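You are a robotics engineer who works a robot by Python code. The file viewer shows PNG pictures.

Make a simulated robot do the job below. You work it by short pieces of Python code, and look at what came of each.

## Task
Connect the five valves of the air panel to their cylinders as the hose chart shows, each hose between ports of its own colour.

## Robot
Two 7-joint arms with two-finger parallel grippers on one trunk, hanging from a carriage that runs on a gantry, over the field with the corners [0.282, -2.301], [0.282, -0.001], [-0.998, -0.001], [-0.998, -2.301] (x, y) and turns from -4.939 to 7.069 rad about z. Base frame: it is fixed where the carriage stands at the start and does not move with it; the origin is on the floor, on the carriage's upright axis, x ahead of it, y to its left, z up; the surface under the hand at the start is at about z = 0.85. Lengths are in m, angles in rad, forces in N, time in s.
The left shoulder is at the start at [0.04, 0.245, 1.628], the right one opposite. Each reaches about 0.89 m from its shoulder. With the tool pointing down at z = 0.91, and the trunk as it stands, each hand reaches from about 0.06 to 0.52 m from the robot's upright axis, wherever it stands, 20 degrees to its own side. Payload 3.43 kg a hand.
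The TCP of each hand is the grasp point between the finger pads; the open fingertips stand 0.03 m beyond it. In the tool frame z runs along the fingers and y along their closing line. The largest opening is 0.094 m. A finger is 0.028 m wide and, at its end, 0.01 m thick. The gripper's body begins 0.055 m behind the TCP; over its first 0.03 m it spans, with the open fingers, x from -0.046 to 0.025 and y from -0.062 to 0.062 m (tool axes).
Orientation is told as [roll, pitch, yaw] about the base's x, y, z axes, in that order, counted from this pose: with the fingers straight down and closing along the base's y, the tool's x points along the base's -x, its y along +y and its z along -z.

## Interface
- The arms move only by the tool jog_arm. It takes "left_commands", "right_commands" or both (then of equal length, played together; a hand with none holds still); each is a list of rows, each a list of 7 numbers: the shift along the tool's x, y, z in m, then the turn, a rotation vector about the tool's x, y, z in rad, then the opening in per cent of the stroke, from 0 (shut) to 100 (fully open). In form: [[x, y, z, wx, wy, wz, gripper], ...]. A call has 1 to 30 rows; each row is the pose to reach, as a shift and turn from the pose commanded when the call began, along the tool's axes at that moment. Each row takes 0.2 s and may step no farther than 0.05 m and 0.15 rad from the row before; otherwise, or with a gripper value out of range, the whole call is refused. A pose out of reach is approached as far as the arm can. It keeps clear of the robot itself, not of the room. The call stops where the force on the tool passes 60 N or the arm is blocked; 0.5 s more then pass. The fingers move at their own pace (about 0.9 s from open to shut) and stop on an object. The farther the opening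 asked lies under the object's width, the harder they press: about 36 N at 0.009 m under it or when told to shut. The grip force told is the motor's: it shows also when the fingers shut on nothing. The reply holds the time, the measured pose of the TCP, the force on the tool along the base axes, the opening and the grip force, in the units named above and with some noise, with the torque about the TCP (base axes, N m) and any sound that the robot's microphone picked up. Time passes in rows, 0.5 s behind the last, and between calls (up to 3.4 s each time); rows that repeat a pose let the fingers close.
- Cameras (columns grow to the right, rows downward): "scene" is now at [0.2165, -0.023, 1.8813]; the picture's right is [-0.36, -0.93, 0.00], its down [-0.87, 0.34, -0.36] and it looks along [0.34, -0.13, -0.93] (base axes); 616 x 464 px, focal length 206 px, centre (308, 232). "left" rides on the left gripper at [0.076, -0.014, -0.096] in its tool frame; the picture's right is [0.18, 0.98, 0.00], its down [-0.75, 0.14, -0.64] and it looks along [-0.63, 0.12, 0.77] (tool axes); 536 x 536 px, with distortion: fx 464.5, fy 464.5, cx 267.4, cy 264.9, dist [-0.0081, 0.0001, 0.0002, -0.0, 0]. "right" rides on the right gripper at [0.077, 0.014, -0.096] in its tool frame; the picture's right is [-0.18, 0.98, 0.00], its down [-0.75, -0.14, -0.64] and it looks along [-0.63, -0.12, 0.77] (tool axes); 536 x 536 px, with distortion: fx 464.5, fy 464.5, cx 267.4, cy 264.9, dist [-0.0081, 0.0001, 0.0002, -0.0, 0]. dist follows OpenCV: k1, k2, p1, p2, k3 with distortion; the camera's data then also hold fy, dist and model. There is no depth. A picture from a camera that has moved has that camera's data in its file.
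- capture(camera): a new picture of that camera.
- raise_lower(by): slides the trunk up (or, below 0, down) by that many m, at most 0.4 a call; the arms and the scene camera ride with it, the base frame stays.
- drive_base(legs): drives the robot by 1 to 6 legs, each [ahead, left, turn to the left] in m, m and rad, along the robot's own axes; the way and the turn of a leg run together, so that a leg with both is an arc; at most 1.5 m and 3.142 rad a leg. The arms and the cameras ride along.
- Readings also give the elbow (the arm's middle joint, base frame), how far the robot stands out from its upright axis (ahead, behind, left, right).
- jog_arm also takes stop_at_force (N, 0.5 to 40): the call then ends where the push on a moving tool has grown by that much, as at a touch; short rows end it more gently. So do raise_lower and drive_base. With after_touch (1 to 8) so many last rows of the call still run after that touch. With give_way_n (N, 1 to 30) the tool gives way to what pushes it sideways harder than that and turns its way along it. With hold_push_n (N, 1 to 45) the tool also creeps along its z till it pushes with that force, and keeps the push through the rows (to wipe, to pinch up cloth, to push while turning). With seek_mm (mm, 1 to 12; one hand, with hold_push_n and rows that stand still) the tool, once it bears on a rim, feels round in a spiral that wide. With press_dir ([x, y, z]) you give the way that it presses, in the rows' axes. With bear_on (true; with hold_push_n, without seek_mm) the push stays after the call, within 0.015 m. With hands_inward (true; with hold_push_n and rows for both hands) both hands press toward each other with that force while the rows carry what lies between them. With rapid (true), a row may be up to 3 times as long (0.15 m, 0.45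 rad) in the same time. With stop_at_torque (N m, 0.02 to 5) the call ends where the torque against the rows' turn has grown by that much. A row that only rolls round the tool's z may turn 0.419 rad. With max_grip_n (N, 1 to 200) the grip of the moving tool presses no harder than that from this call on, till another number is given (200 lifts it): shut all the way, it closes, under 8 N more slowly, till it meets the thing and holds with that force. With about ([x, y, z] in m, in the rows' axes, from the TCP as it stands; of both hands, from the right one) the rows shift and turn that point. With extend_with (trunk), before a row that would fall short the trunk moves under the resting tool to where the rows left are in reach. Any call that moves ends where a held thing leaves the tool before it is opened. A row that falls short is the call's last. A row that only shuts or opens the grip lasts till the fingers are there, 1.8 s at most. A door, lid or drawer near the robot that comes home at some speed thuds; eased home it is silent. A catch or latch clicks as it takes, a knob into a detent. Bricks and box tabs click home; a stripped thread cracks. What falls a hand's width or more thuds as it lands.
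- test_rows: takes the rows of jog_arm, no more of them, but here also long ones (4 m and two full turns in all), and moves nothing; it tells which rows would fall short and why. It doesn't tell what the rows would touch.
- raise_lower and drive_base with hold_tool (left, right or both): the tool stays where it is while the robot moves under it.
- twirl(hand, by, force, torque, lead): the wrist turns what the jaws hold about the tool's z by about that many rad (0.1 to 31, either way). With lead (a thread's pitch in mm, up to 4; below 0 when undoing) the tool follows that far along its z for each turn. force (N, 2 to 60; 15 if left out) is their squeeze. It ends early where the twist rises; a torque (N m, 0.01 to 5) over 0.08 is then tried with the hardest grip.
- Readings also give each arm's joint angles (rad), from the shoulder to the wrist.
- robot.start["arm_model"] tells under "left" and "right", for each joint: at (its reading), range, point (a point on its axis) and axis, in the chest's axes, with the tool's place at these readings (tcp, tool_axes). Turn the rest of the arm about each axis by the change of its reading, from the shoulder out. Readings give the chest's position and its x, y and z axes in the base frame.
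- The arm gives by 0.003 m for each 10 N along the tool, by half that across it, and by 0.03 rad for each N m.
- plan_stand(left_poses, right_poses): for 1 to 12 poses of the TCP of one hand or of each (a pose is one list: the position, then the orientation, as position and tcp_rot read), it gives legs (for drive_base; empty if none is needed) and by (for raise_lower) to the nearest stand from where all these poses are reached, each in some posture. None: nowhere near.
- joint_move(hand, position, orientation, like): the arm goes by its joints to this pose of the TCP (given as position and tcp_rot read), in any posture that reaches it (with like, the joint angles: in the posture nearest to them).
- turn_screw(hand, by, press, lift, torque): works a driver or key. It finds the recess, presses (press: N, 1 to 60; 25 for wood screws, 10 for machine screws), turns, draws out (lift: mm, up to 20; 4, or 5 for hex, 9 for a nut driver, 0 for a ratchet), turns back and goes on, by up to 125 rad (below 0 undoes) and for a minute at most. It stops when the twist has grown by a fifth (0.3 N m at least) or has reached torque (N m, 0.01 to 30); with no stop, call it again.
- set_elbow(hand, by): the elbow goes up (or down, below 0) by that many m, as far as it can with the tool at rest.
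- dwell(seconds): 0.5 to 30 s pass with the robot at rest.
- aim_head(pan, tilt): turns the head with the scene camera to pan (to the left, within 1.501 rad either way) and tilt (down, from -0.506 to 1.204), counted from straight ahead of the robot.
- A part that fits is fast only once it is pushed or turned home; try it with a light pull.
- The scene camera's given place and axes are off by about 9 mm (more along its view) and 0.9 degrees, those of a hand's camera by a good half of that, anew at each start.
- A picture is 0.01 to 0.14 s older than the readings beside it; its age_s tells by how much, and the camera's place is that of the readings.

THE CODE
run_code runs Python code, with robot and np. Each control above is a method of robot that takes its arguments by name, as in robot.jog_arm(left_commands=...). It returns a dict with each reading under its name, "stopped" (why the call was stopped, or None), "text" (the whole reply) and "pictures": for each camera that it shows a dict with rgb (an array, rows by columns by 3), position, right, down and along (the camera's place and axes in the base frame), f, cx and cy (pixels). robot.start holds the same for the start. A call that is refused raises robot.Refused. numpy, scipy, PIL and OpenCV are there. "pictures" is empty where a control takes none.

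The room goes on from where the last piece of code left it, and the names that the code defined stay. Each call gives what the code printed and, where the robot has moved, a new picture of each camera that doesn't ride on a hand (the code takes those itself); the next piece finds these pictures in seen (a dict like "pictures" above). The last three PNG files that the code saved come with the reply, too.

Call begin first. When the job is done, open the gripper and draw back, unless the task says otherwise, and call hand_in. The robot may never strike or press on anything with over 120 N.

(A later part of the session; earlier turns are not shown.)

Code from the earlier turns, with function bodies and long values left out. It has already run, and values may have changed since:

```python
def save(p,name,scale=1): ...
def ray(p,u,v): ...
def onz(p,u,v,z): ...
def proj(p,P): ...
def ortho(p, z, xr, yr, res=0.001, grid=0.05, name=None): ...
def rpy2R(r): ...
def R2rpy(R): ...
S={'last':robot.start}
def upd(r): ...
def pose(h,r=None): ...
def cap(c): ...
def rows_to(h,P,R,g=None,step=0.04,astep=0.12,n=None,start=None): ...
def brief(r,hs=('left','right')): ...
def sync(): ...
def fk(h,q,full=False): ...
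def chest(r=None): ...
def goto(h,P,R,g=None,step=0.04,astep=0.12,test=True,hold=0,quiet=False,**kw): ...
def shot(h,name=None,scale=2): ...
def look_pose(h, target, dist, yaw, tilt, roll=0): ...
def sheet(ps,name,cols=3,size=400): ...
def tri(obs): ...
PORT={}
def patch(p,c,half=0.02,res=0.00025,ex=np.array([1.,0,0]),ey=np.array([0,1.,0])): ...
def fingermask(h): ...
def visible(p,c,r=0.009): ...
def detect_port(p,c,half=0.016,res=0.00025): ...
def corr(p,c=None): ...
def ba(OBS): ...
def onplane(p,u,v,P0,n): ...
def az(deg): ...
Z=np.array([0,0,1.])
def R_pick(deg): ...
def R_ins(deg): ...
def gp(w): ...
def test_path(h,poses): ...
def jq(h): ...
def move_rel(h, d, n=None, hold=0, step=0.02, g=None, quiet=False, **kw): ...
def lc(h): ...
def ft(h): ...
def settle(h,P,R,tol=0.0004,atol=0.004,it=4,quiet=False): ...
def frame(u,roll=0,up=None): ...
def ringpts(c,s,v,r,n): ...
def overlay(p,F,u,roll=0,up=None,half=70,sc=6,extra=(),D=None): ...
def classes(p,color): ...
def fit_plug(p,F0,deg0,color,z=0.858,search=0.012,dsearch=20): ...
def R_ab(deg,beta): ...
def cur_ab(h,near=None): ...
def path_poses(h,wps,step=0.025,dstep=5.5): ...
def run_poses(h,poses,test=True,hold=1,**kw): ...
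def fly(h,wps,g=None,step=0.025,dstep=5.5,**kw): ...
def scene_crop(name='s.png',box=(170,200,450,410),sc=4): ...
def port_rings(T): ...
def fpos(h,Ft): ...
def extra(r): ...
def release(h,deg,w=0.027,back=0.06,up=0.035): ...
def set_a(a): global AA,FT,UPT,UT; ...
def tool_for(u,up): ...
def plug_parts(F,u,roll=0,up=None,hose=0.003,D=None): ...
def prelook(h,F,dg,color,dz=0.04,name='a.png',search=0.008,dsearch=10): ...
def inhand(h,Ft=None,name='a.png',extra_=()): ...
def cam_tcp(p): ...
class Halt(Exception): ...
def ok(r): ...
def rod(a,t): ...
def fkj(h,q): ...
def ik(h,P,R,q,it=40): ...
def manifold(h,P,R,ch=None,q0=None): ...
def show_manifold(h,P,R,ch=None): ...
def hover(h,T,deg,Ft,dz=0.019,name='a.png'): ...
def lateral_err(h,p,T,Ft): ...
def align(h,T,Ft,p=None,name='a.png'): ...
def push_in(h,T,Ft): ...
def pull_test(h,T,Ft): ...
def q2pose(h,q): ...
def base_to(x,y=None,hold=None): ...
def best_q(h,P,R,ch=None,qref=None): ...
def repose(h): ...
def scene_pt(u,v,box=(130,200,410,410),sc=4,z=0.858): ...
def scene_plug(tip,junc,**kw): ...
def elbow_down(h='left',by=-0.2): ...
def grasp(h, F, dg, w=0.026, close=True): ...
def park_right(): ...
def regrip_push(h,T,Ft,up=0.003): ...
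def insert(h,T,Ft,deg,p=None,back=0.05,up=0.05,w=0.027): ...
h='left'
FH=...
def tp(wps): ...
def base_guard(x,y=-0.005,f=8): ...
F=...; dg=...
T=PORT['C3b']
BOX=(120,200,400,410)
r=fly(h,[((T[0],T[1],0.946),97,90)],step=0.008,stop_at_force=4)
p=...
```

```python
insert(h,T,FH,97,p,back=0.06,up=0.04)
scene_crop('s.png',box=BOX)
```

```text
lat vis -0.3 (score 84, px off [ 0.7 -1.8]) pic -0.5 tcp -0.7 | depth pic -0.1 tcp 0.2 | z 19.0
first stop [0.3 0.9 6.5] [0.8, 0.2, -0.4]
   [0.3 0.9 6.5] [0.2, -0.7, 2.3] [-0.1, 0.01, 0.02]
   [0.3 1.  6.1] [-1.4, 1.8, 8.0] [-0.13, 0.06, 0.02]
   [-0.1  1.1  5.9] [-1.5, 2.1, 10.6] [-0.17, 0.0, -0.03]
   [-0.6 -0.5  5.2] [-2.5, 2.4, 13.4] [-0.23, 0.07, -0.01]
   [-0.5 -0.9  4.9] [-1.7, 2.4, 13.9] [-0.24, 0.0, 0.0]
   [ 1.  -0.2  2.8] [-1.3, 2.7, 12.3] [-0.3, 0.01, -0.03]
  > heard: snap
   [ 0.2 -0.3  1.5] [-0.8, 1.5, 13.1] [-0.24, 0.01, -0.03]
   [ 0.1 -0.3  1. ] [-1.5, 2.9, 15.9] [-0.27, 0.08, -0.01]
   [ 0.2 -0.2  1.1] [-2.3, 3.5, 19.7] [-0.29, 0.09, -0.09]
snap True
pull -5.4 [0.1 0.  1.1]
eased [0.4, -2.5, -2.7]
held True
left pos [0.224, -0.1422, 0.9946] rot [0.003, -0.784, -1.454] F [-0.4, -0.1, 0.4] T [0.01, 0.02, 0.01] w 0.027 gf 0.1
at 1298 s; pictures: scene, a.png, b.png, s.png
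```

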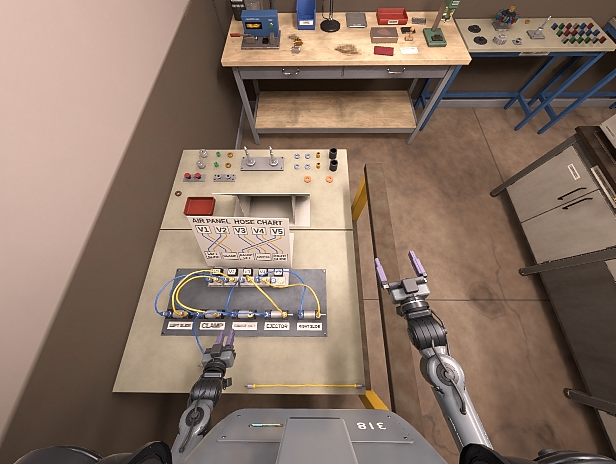

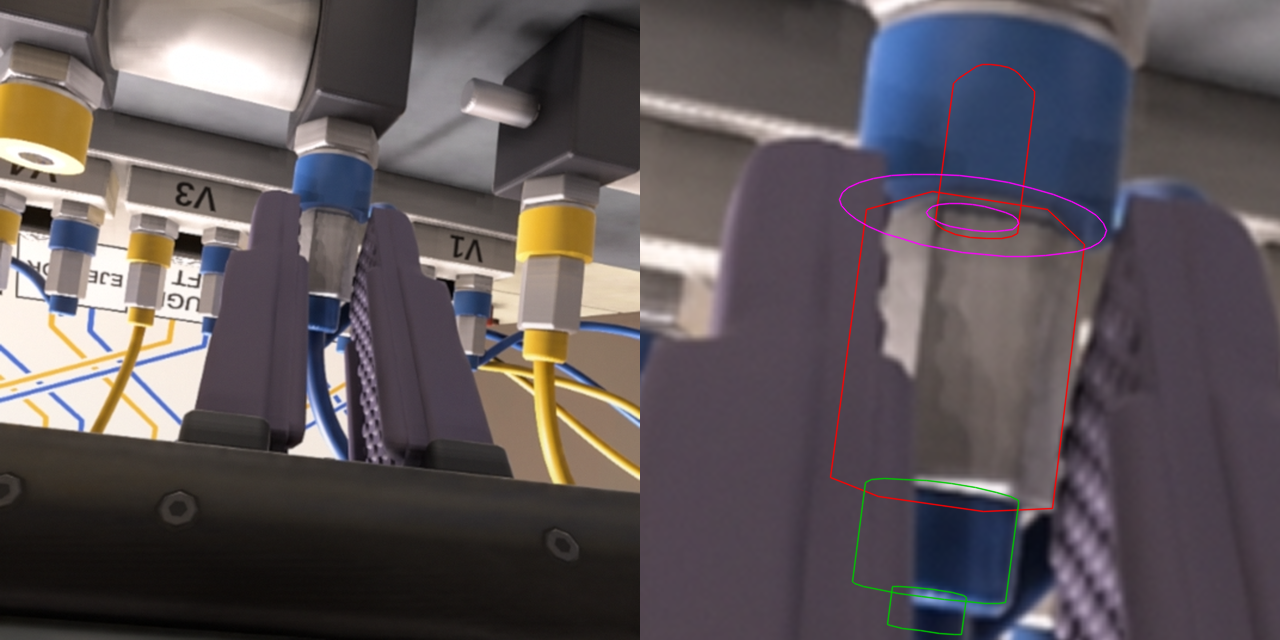

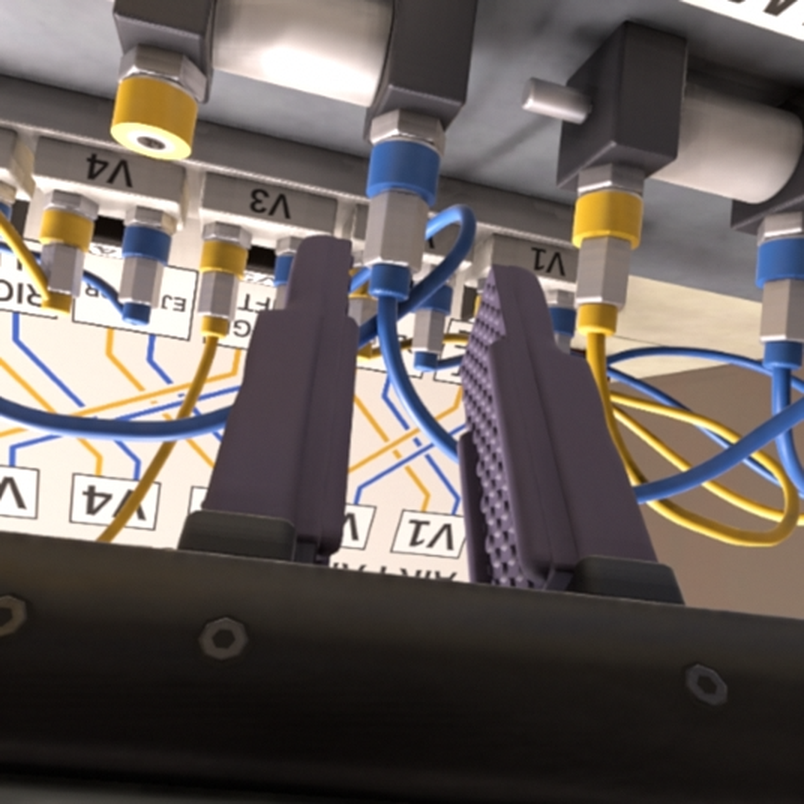

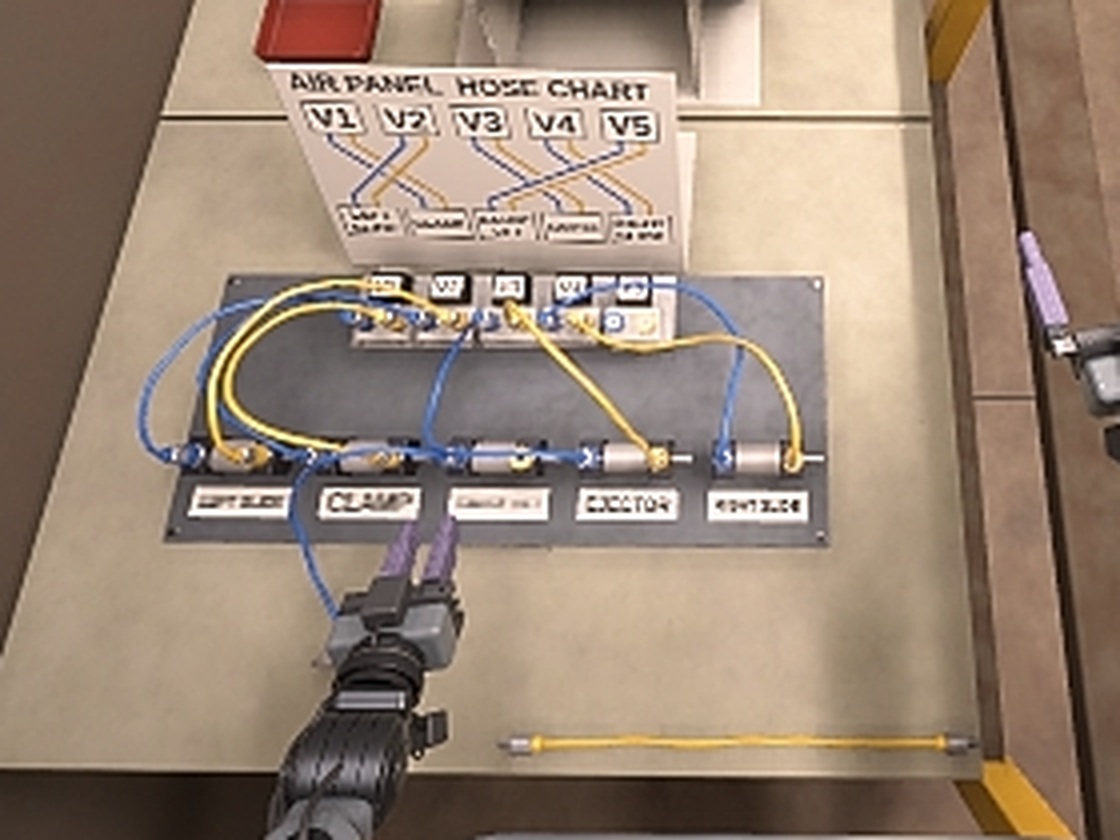

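```python
r=fly(h,[((0.20,-0.10,1.02),85,65),((0.17,-0.06,1.02),50,40)],g=40); elbow_down()
base_to(-0.22,-0.005)
BOX=(90,200,370,410)
scene_crop('s.png',box=BOX)
```

```text
left pos [0.1657, -0.0652, 1.0579] rot [-0.001, 0.089, -2.27] F [-0.2, -0.1, -0.8] T [0.01, -0.02, -0.02] w 0.0377 gf 0.0
left q [-1.052, -0.003, -0.003, 2.182, 0.164, -1.192, -0.855] elbow [0.1416, 0.2346, 1.4286]
base [-0.2211, -0.0072, -1.565] None
at 1304 s; pictures: scene, s.png
```

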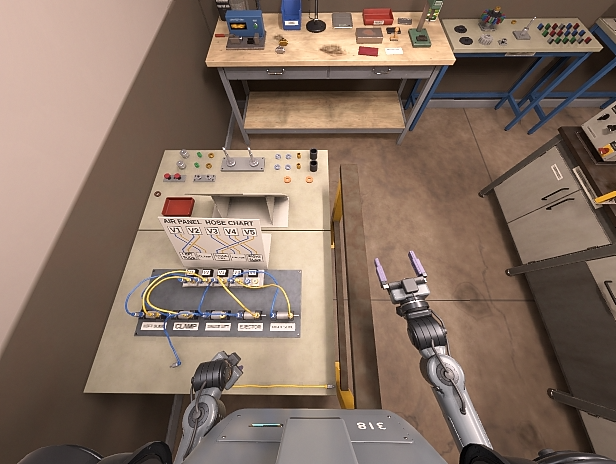

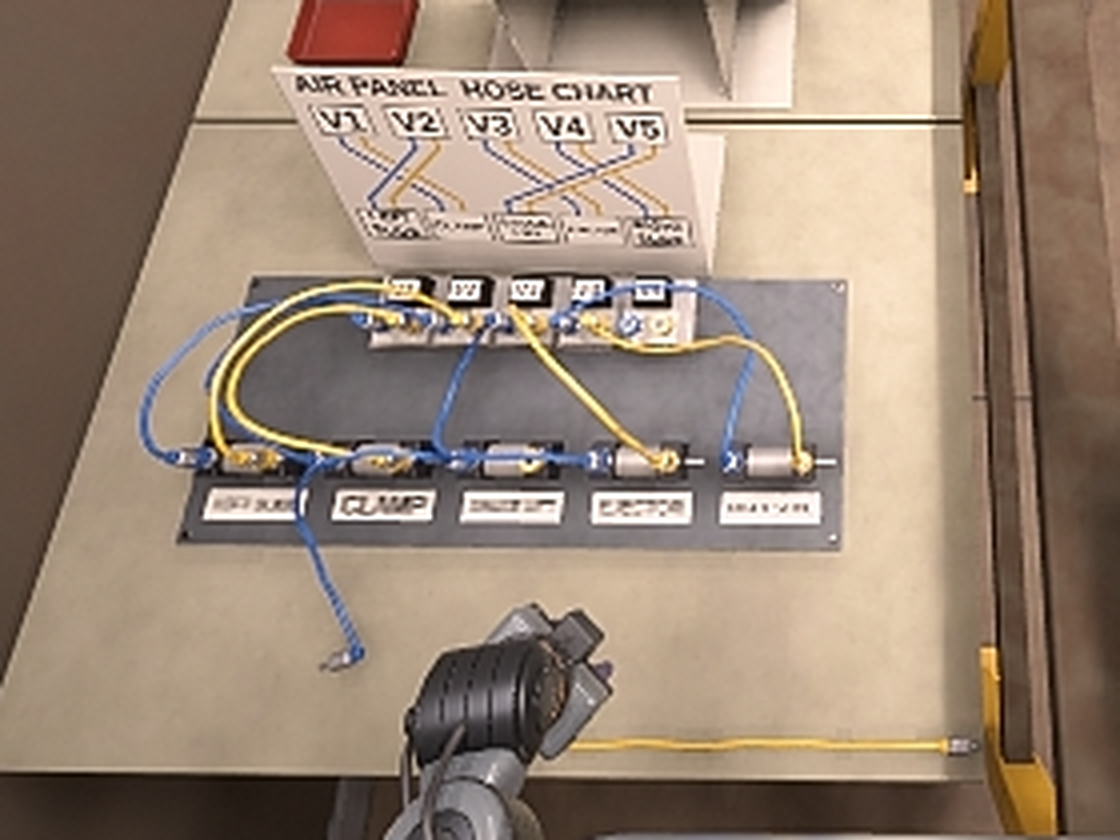

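```python
Fb,db=scene_plug((319,668),(347,657),box=BOX)
r=fly(h,[((0.25,-0.04,1.0),30,25),((Fb[0]-0.01,Fb[1],0.95),db,10)],g=55); jq(h)
if r is not None:
    F,dg=prelook(h,Fb,db,'b',dz=0.055,search=0.012,dsearch=20)
```

```text
scene plug [ 0.371 -0.023  0.858] 20
left pos [0.3365, -0.0322, 0.9784] rot [0.0, 0.607, -2.781] F [0.1, 0.2, -0.3] T [0.02, 0.0, 0.04] w 0.0516 gf 0.1
left q [-0.869, 0.515, 0.052, 1.592, 0.208, -1.049, -1.077] elbow [0.1936, 0.1595, 1.4119]
left pos [0.3455, -0.0331, 0.9363] rot [-0.003, 0.787, -2.789] F [-0.3, -0.7, -1.5] T [0.01, 0.02, 0.0] w 0.0608 gf 0.0
fit [ 0.3658 -0.0272  0.858 ] 19.9 -5.9
left q [-0.641, 0.583, -0.302, 1.309, 0.499, -1.084, -1.072] elbow [0.2059, 0.1006, 1.3772]
at 1308 s; pictures: scene, a.png
```

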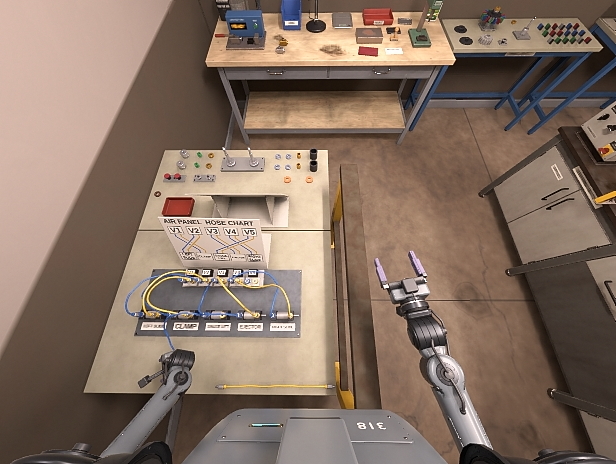

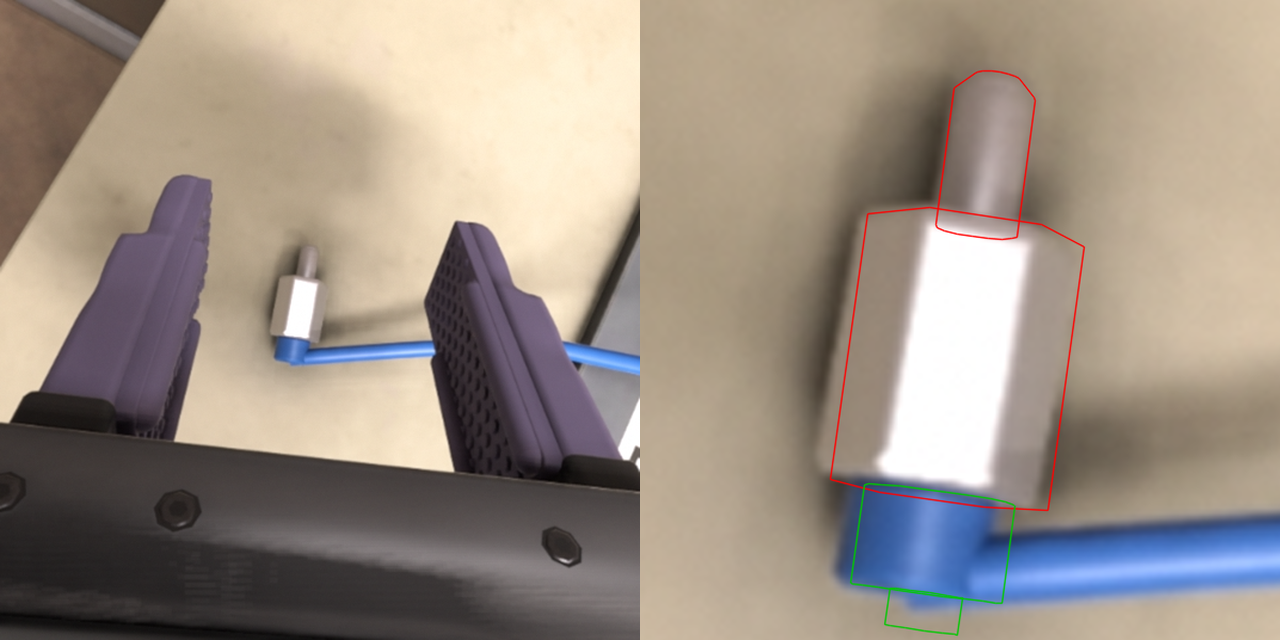

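```python
F2=F+0.0008*az(dg+90)
r=grasp(h,F2,dg,0.028)
if r is not None:
    r=fly(h,[((F[0]-0.003,F[1],0.90),dg,0),((0.34,-0.05,1.02),30,20)],stop_at_force=5); jq(h)
    inhand(h,FH,'a.png')
    scene_crop('s.png',box=BOX)
```

```text
lc [ 0.3471 -0.0312  0.8505] err [-1.5  0.8 -0.7] None
left pos [0.3364, -0.0349, 0.8816] rot [0.008, 0.784, -2.79] F [-0.3, 0.4, 0.6] T [0.01, -0.04, 0.01] w 0.0171 gf 35.7
left pos [0.3233, -0.0609, 1.053] rot [-0.001, 0.442, -2.621] F [1.0, -0.7, -0.7] T [-0.02, -0.01, -0.03] w 0.0171 gf 35.7
left q [-0.831, 0.136, 0.572, 1.887, -0.208, -1.257, -1.206] elbow [0.0906, 0.183, 1.3782]
at 1321 s; pictures: scene, a.png, s.png
```

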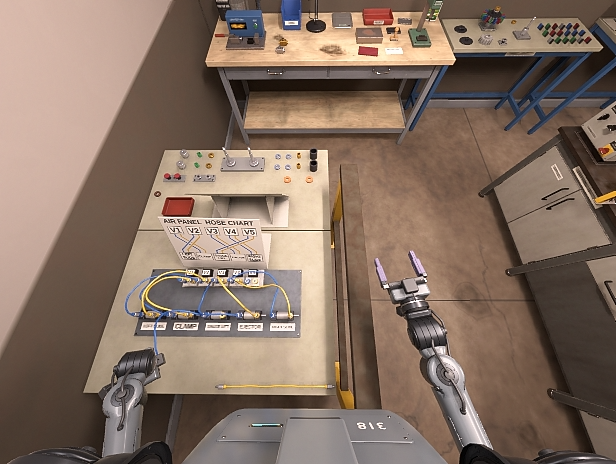

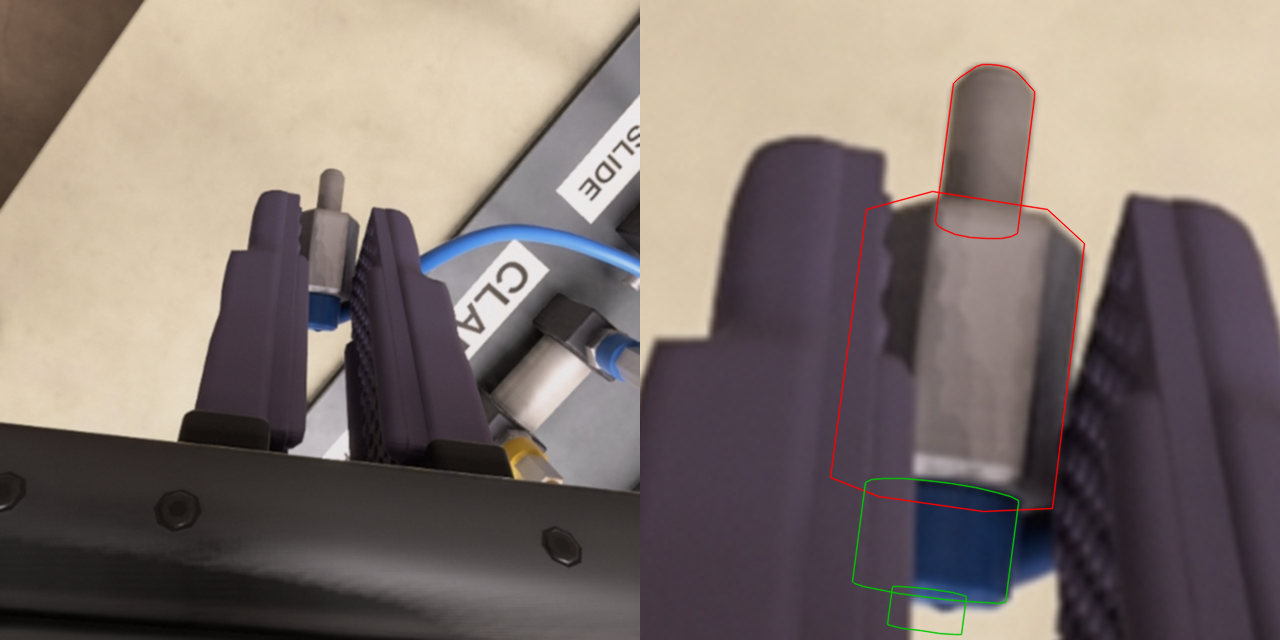

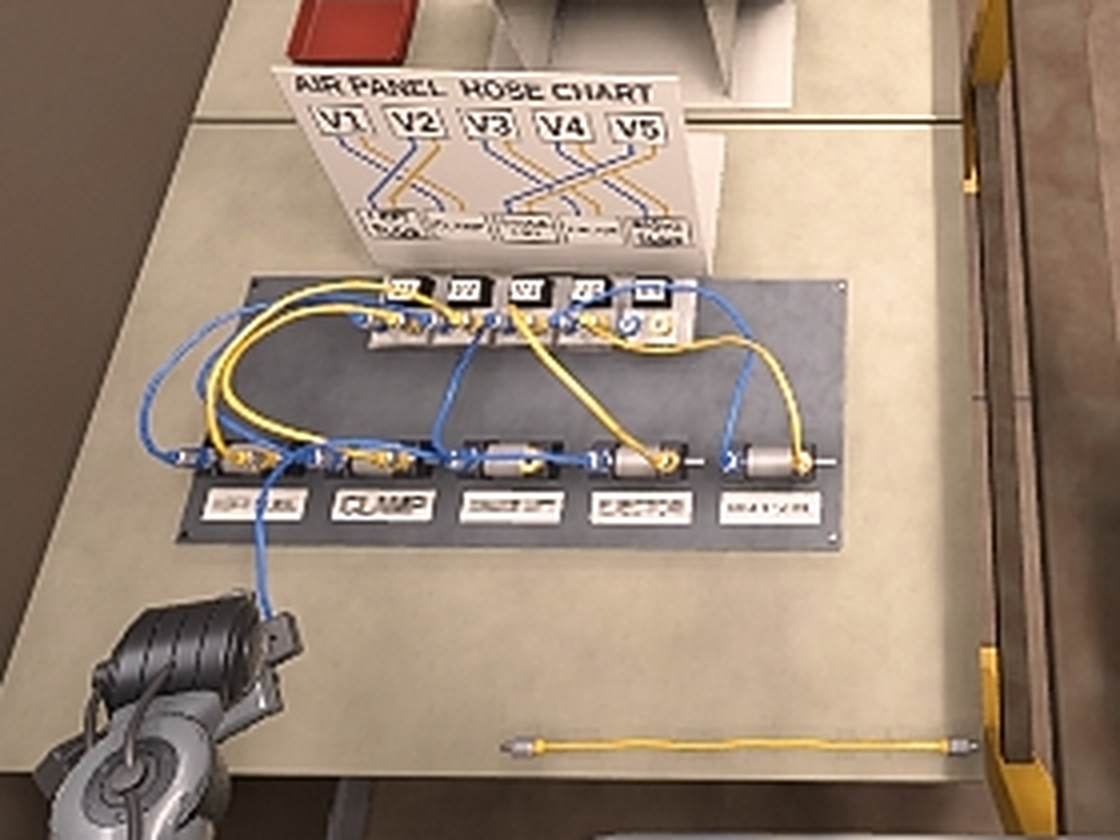

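```python
T=PORT['V5b']
for o in [[((0.30,-0.12,1.20),55,45),((0.25,-0.24,1.26),100,65),((0.22,-0.32,1.24),140,65)],
          [((0.32,-0.14,1.20),55,55),((0.28,-0.26,1.25),100,70),((0.22,-0.33,1.23),150,65)]]:
    tp(o)
    tp(o+[((0.12,-0.35,1.20),175,60),((0.07,-0.37,1.12),195,65),(T+0.05*Z,195,90)])
```

```text
25 left hand would fall short: row 24, 25 (row 24: joint 7 at its end (1 is at the shoulder); short by 0.009 m and 0.07 rad; another posture of the arm reaches the last pose; with extend_with the robot looks for a place from which the rows are in reach)
42 left hand would fall short: row 17, 18, 19, 20, 21, 22, 23, 24, 25, 26, 27, 28, 29, 30 (row 17: joint 7 at its end (1 is at the shoulder); short by 0.009 m and 0.07 rad; another posture of the arm reaches the last pose; with extend_with the robot looks for a p
28 left hand would fall short: row 26, 27, 28 (row 26: joint 5, 7 at its end (1 is at the shoulder); short by 0.008 m and 0.07 rad; another posture of the arm reaches the last pose; with extend_with the robot looks for a place from which the rows are in reach)
43 left hand would fall short: row 18, 19, 20, 21, 22, 23, 24, 25, 26, 27, 28, 29, 30 (row 18: joint 5, 7 at its end (1 is at the shoulder); short by 0.008 m and 0.07 rad; another posture of the arm reaches the last pose; with extend_with the robot looks for a pl
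at 1321 s; pictures: scene
```

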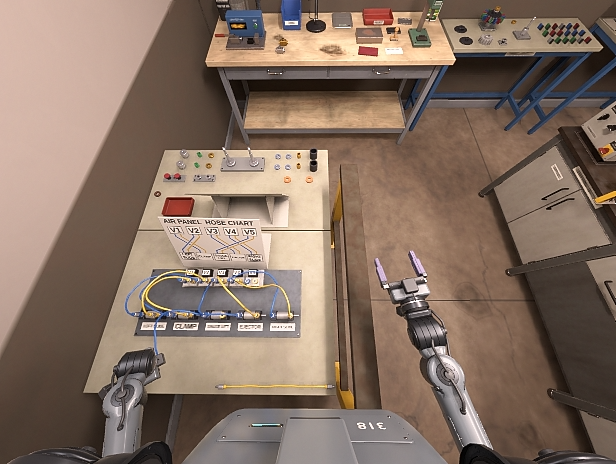

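```python
elbow_down()
for o in [[((0.30,-0.12,1.18),45,45),((0.26,-0.25,1.24),100,65),((0.22,-0.33,1.23),150,65)],
          [((0.32,-0.14,1.18),45,45),((0.29,-0.27,1.24),90,70),((0.22,-0.34,1.23),130,70)]]:
    tp(o)
    tp(o+[((0.12,-0.35,1.20),175,65),((0.07,-0.37,1.12),195,65),(T+0.05*Z,195,90)])
```

```text
left q [-0.545, -0.175, 0.714, 1.864, 0.599, -1.201, -2.323] elbow [-0.0149, 0.1073, 1.323]
29 left hand would fall short: row 9, 10, 11, 12, 13, 14, 15, 16, 17, 18, 19, 20, 21, 22, 23, 24, 25, 26, 27, 28, 29 (row 9: the arm would meet the robot's body; short by 0.008 m and 0.052 rad; another posture of the arm reaches the last pose; with extend_with th
44 left hand would fall short: row 7, 8, 9, 10, 11, 12, 13, 14, 15, 16, 17, 18, 19, 20, 21, 22, 23, 24, 25, 26, 27, 28 (row 7: joint 6 at its end (1 is at the shoulder); short by 0.019 m and 0.14 rad; another posture of the arm reaches the last pose; with extend_
26 every row is in reach
45 left hand would fall short: row 18, 19, 20, 21, 22, 23, 24, 25, 26, 27, 28, 29, 30 (row 18: joint 5, 7 at its end (1 is at the shoulder); short by 0.008 m and 0.052 rad; another posture of the arm reaches the last pose; with extend_with the robot looks for a p
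at 1323 s; pictures: scene
```

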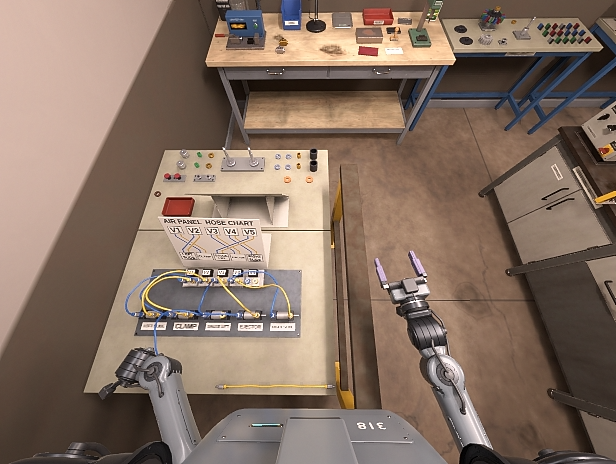

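```python
r=fly(h,[((0.32,-0.14,1.18),45,45),((0.29,-0.27,1.24),90,70)],stop_at_force=5); jq(h)
shot(h,'b.png',1.2); scene_crop('s.png',box=BOX)
P,R=pose(h); show_manifold(h,P,R)
```

```text
left pos [0.2927, -0.2568, 1.2777] rot [0.002, -0.437, -1.569] F [-0.5, -0.1, -0.1] T [0.01, -0.01, -0.03] w 0.0171 gf 36.0
left q [-0.97, 0.73, 1.005, 2.251, -1.281, -0.375, 1.386] elbow [0.2685, 0.1363, 1.477]
    [ 0.6  -0.31  1.62  2.29 -0.35 -2.   -1.3 ] 0.01 [-0.05 -0.23  1.35]
    [ 0.33 -0.29  1.34  2.3   0.09 -1.99 -1.44] 0.01 [-0.04 -0.16  1.31]
at 1338 s; pictures: scene, b.png, s.png
```

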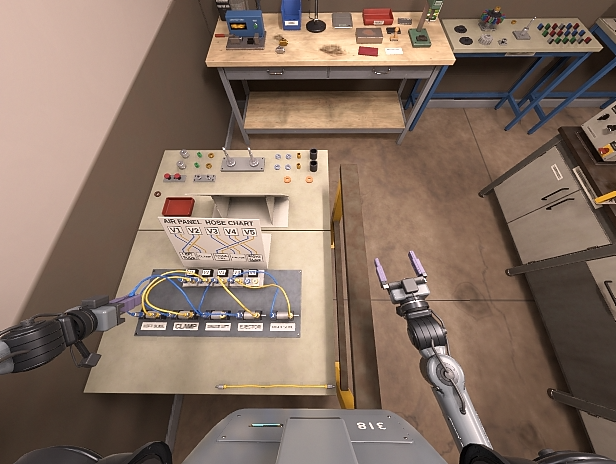

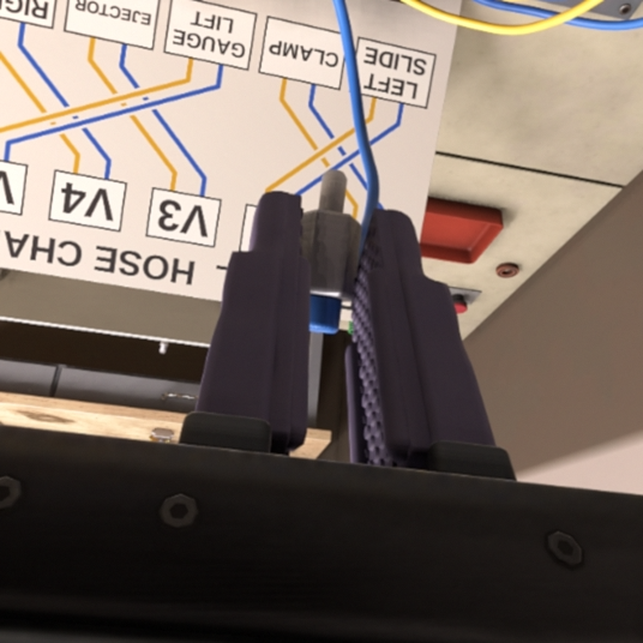

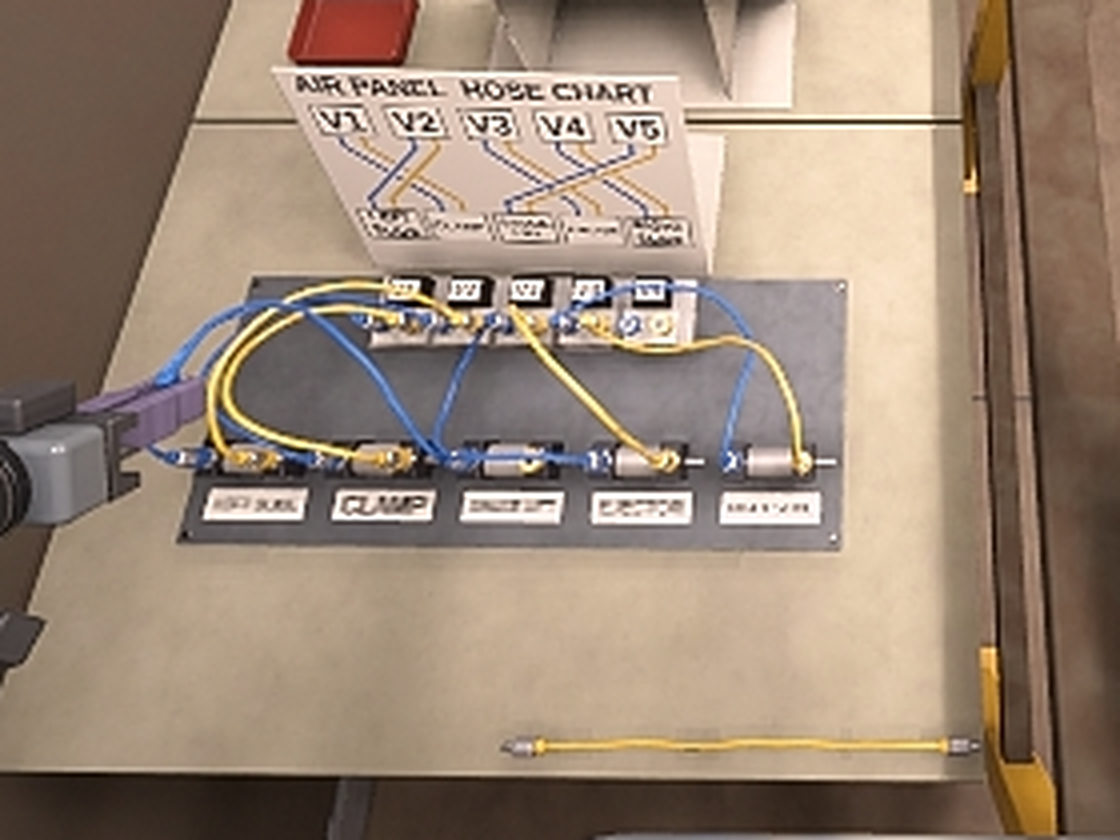

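```python
base_guard(-0.38,f=5); print(fpos(h,FH))
BOX=(60,200,340,410)
tail=[((0.06,-0.372,1.08),195,75),(T+0.05*Z,195,90)]
for o in [[((0.06,-0.35,1.19),110,80),((0.05,-0.37,1.15),160,75)],
          [((0.06,-0.35,1.18),95,85),((0.04,-0.38,1.12),130,85),((0.04,-0.38,1.11),170,80)],
          [((0.06,-0.35,1.18),120,60),((0.05,-0.37,1.14),170,55)]]:
    tp(o+tail)
scene_crop('s.png',box=BOX)
```

```text
base [-0.3752, -0.0089, -1.561] None
[ 0.13599875 -0.2673105   1.24183676]
27 every row is in reach
31 left hand would fall short: row 20, 21, 22, 23, 24, 25, 26, 27 (row 20: the arm would meet the robot's body; short by 0.002 m and 0.087 rad; another posture of the arm reaches the last pose; with extend_with the robot looks for a place from which the rows are 
27 left hand would fall short: row 12, 13, 14, 15, 16, 17, 18, 19, 20, 21, 22, 23, 24, 25, 26, 27 (row 12: joint 5, 7 at its end (1 is at the shoulder); short by 0.004 m and 0.087 rad; another posture of the arm reaches the last pose; with extend_with the robot l
at 1341 s; pictures: scene, s.png
```

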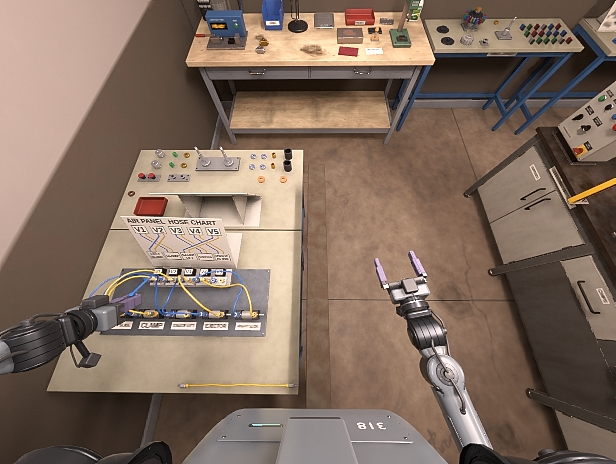

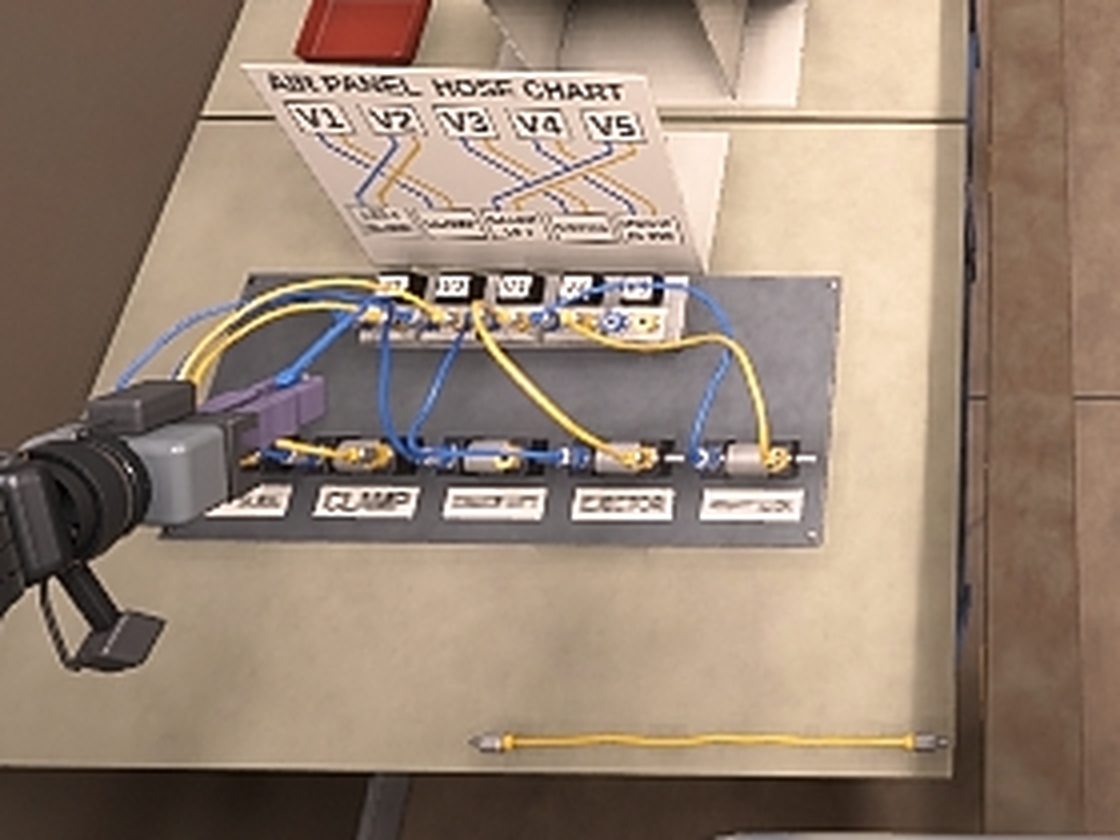

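```python
r=fly(h,[((0.06,-0.35,1.19),110,80),((0.05,-0.37,1.15),160,75),((0.06,-0.372,1.08),195,75)],stop_at_force=4); jq(h)
shot(h,'b.png',1.3); scene_crop('s.png',box=BOX)
```

```text
left pos [0.0446, -0.3767, 1.1157] rot [-0.001, -0.524, 0.268] F [-0.2, 0.7, 0.1] T [0.02, 0.0, 0.04] w 0.0171 gf 36.1
left q [-0.093, 0.473, -0.152, 1.73, -0.126, -1.78, 2.117] elbow [0.0176, -0.0482, 1.3189]
at 1352 s; pictures: scene, b.png, s.png
```

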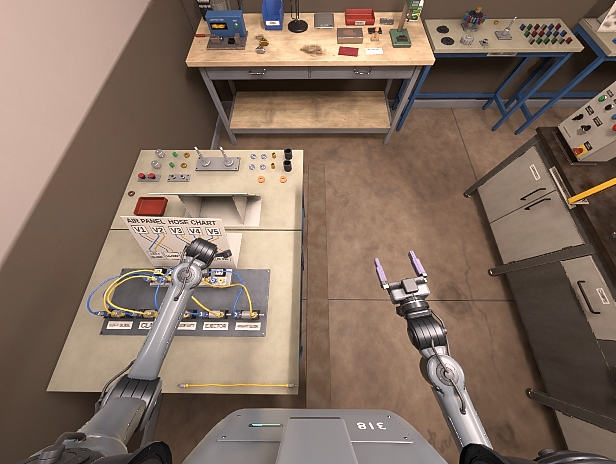

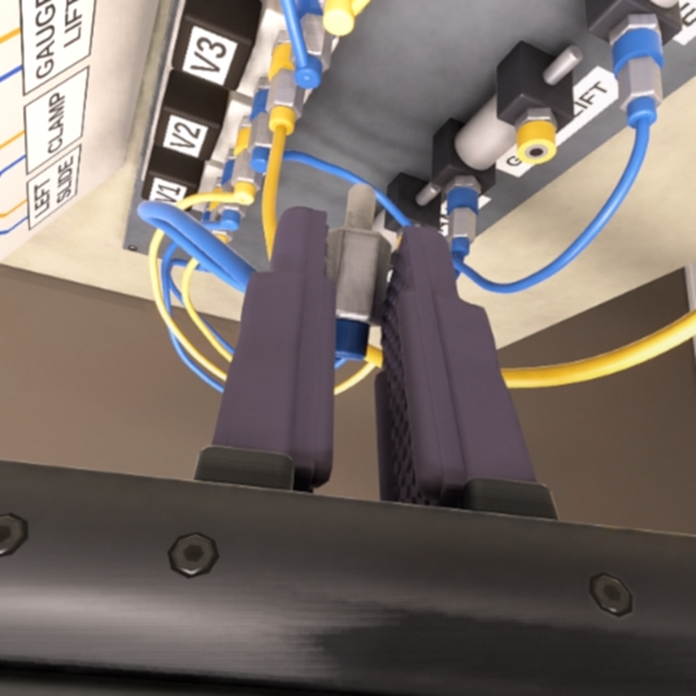

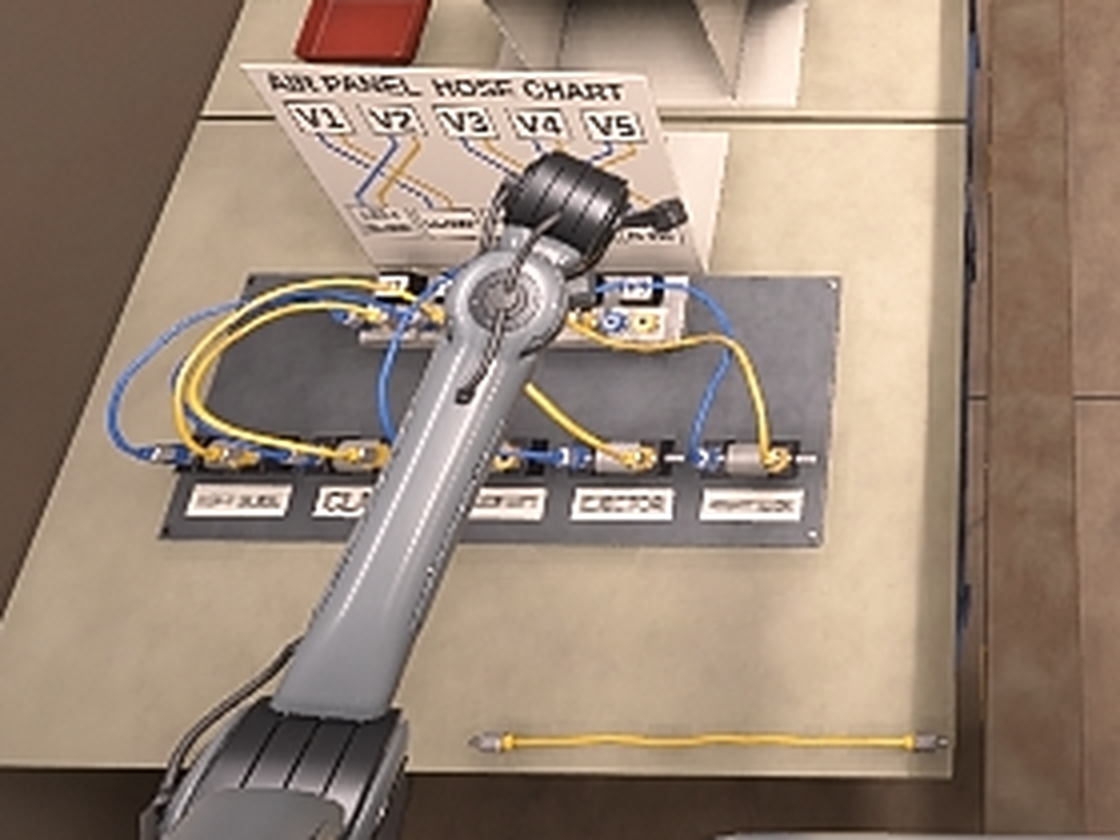

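```python
r=fly(h,[((0.068,-0.372,1.02),195,87),(T+0.04*Z,195,90)],stop_at_force=4); jq(h)
if r is not None:
    p=hover(h,T+np.array([0,0.0012,0]),195,FH); jq(h); print(S['last']['left_contact_force'])
scene_crop('s.png',box=BOX)
```

```text
left pos [0.0492, -0.3767, 0.9922] rot [0.001, -0.781, 0.251] F [-0.1, 0.3, 0.5] T [0.0, 0.02, 0.0] w 0.0171 gf 35.7
left q [0.194, 0.517, -0.719, 1.171, -0.038, -1.587, 2.407] elbow [0.0197, -0.1253, 1.3293]
settle 1 [ 1.1  0.2 -0.3] [-0.001 -0.004 -0.003]
left q [0.225, 0.48, -0.759, 1.066, -0.017, -1.534, 2.419] elbow [0.008, -0.1363, 1.3282]
[-0.9, -0.3, 0.2]
at 1359 s; pictures: scene, a.png, s.png
```

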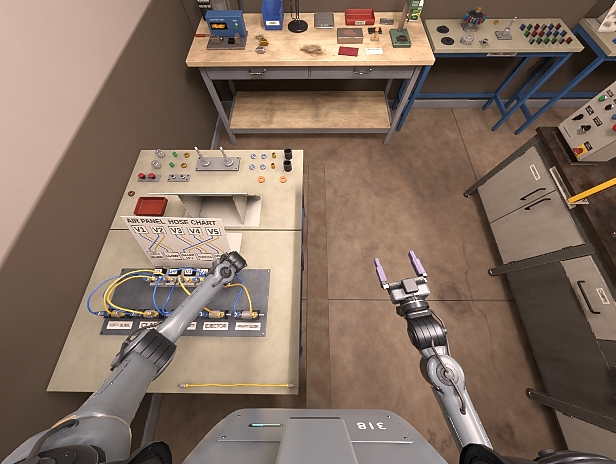

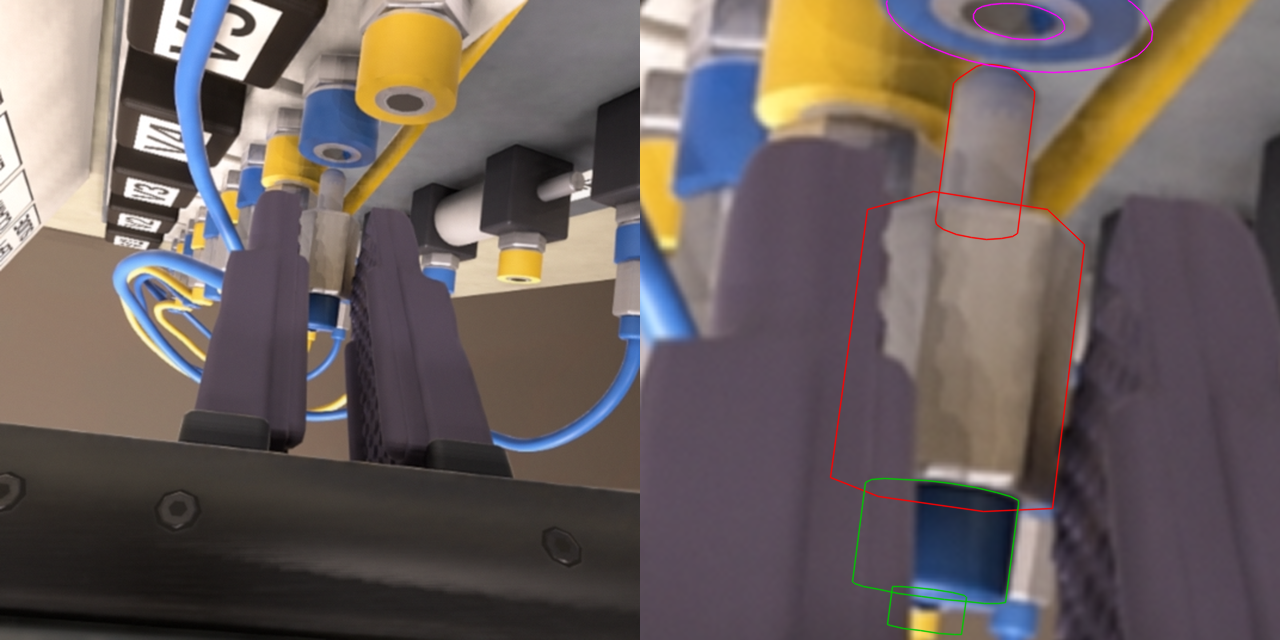

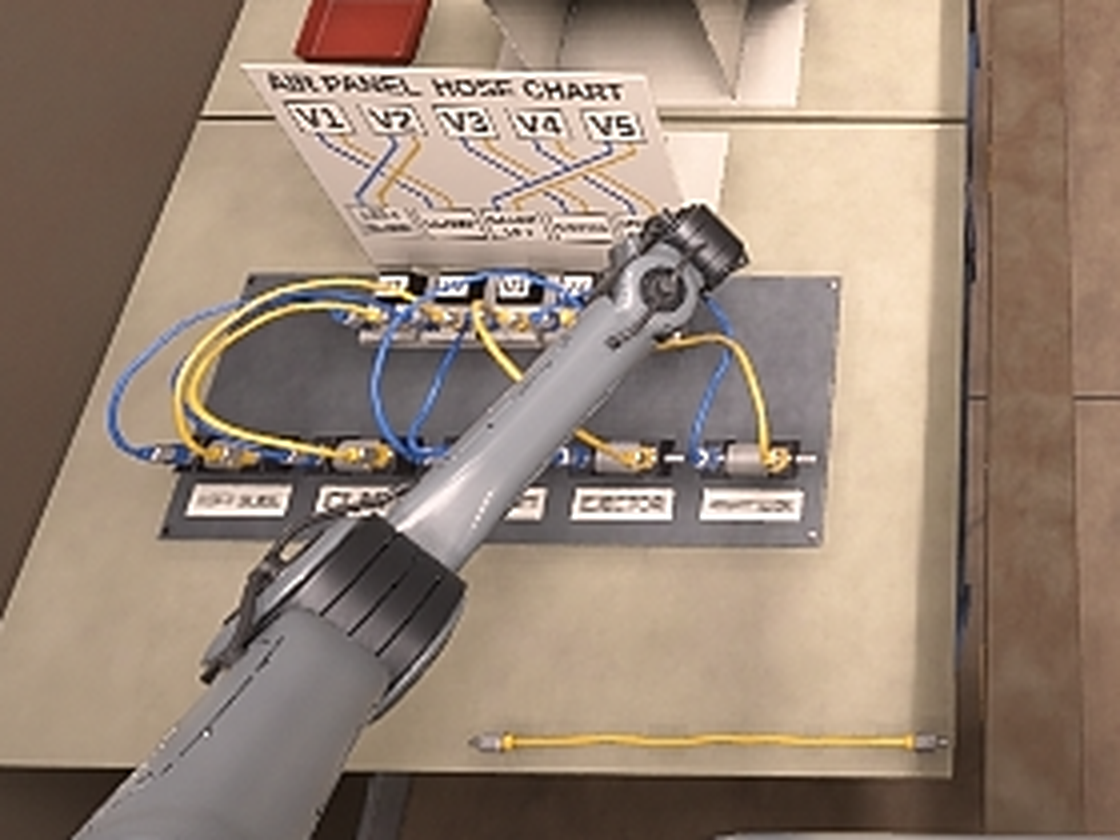

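```python
insert(h,T+np.array([0,0.0012,0]),FH,195,p,back=0.04,up=0.055)
scene_crop('s.png',box=BOX)
```

```text
lat vis 0.5 (score 45, px off [-2.4 -1.4]) pic 1.3 tcp 0.4 | depth pic -0.5 tcp 1.2 | z 18.8
first stop [ 0.  -0.2  5.9] [-0.3, -0.8, 0.3]
   [ 0.1 -0.1  5.9] [-1.5, -1.6, 2.8] [0.04, 0.0, -0.03]
   [ 0.1 -0.1  5.7] [-3.1, -0.2, 9.3] [0.12, -0.11, -0.01]
   [0.3 0.7 5.9] [-2.0, 0.7, 10.9] [0.07, -0.17, 0.05]
   [ 0.6 -0.7  4.4] [-3.6, 1.0, 14.7] [0.17, -0.24, 0.03]
   [ 1.6 -0.4  4.6] [-1.8, 3.2, 13.1] [0.21, -0.29, 0.11]
   [ 1.7 -0.3  4.1] [-3.7, 3.2, 17.9] [0.26, -0.38, 0.06]
   [1.4 0.7 3.6] [-3.2, 3.6, 17.8] [0.29, -0.38, 0.07]
   [1.4 0.9 1.3] [-3.4, 3.1, 15.1] [0.18, -0.37, 0.06]
  > heard: snap
   [ 0.4 -0.  -1. ] [-2.7, 2.8, 15.1] [0.18, -0.38, 0.06]
   [ 1.3  0.6 -0.5] [-2.4, 2.2, 18.8] [0.2, -0.45, 0.04]
snap True
pull -7.5 [ 0.6 -0.1 -0.4]
eased [-2.8, -2.2, 0.6]
held True
left pos [0.0113, -0.3855, 1.0078] rot [-0.004, -0.785, 0.259] F [0.4, -0.5, 0.6] T [0.03, 0.02, -0.02] w 0.0268 gf 0.0
at 1377 s; pictures: scene, a.png, b.png, s.png
```

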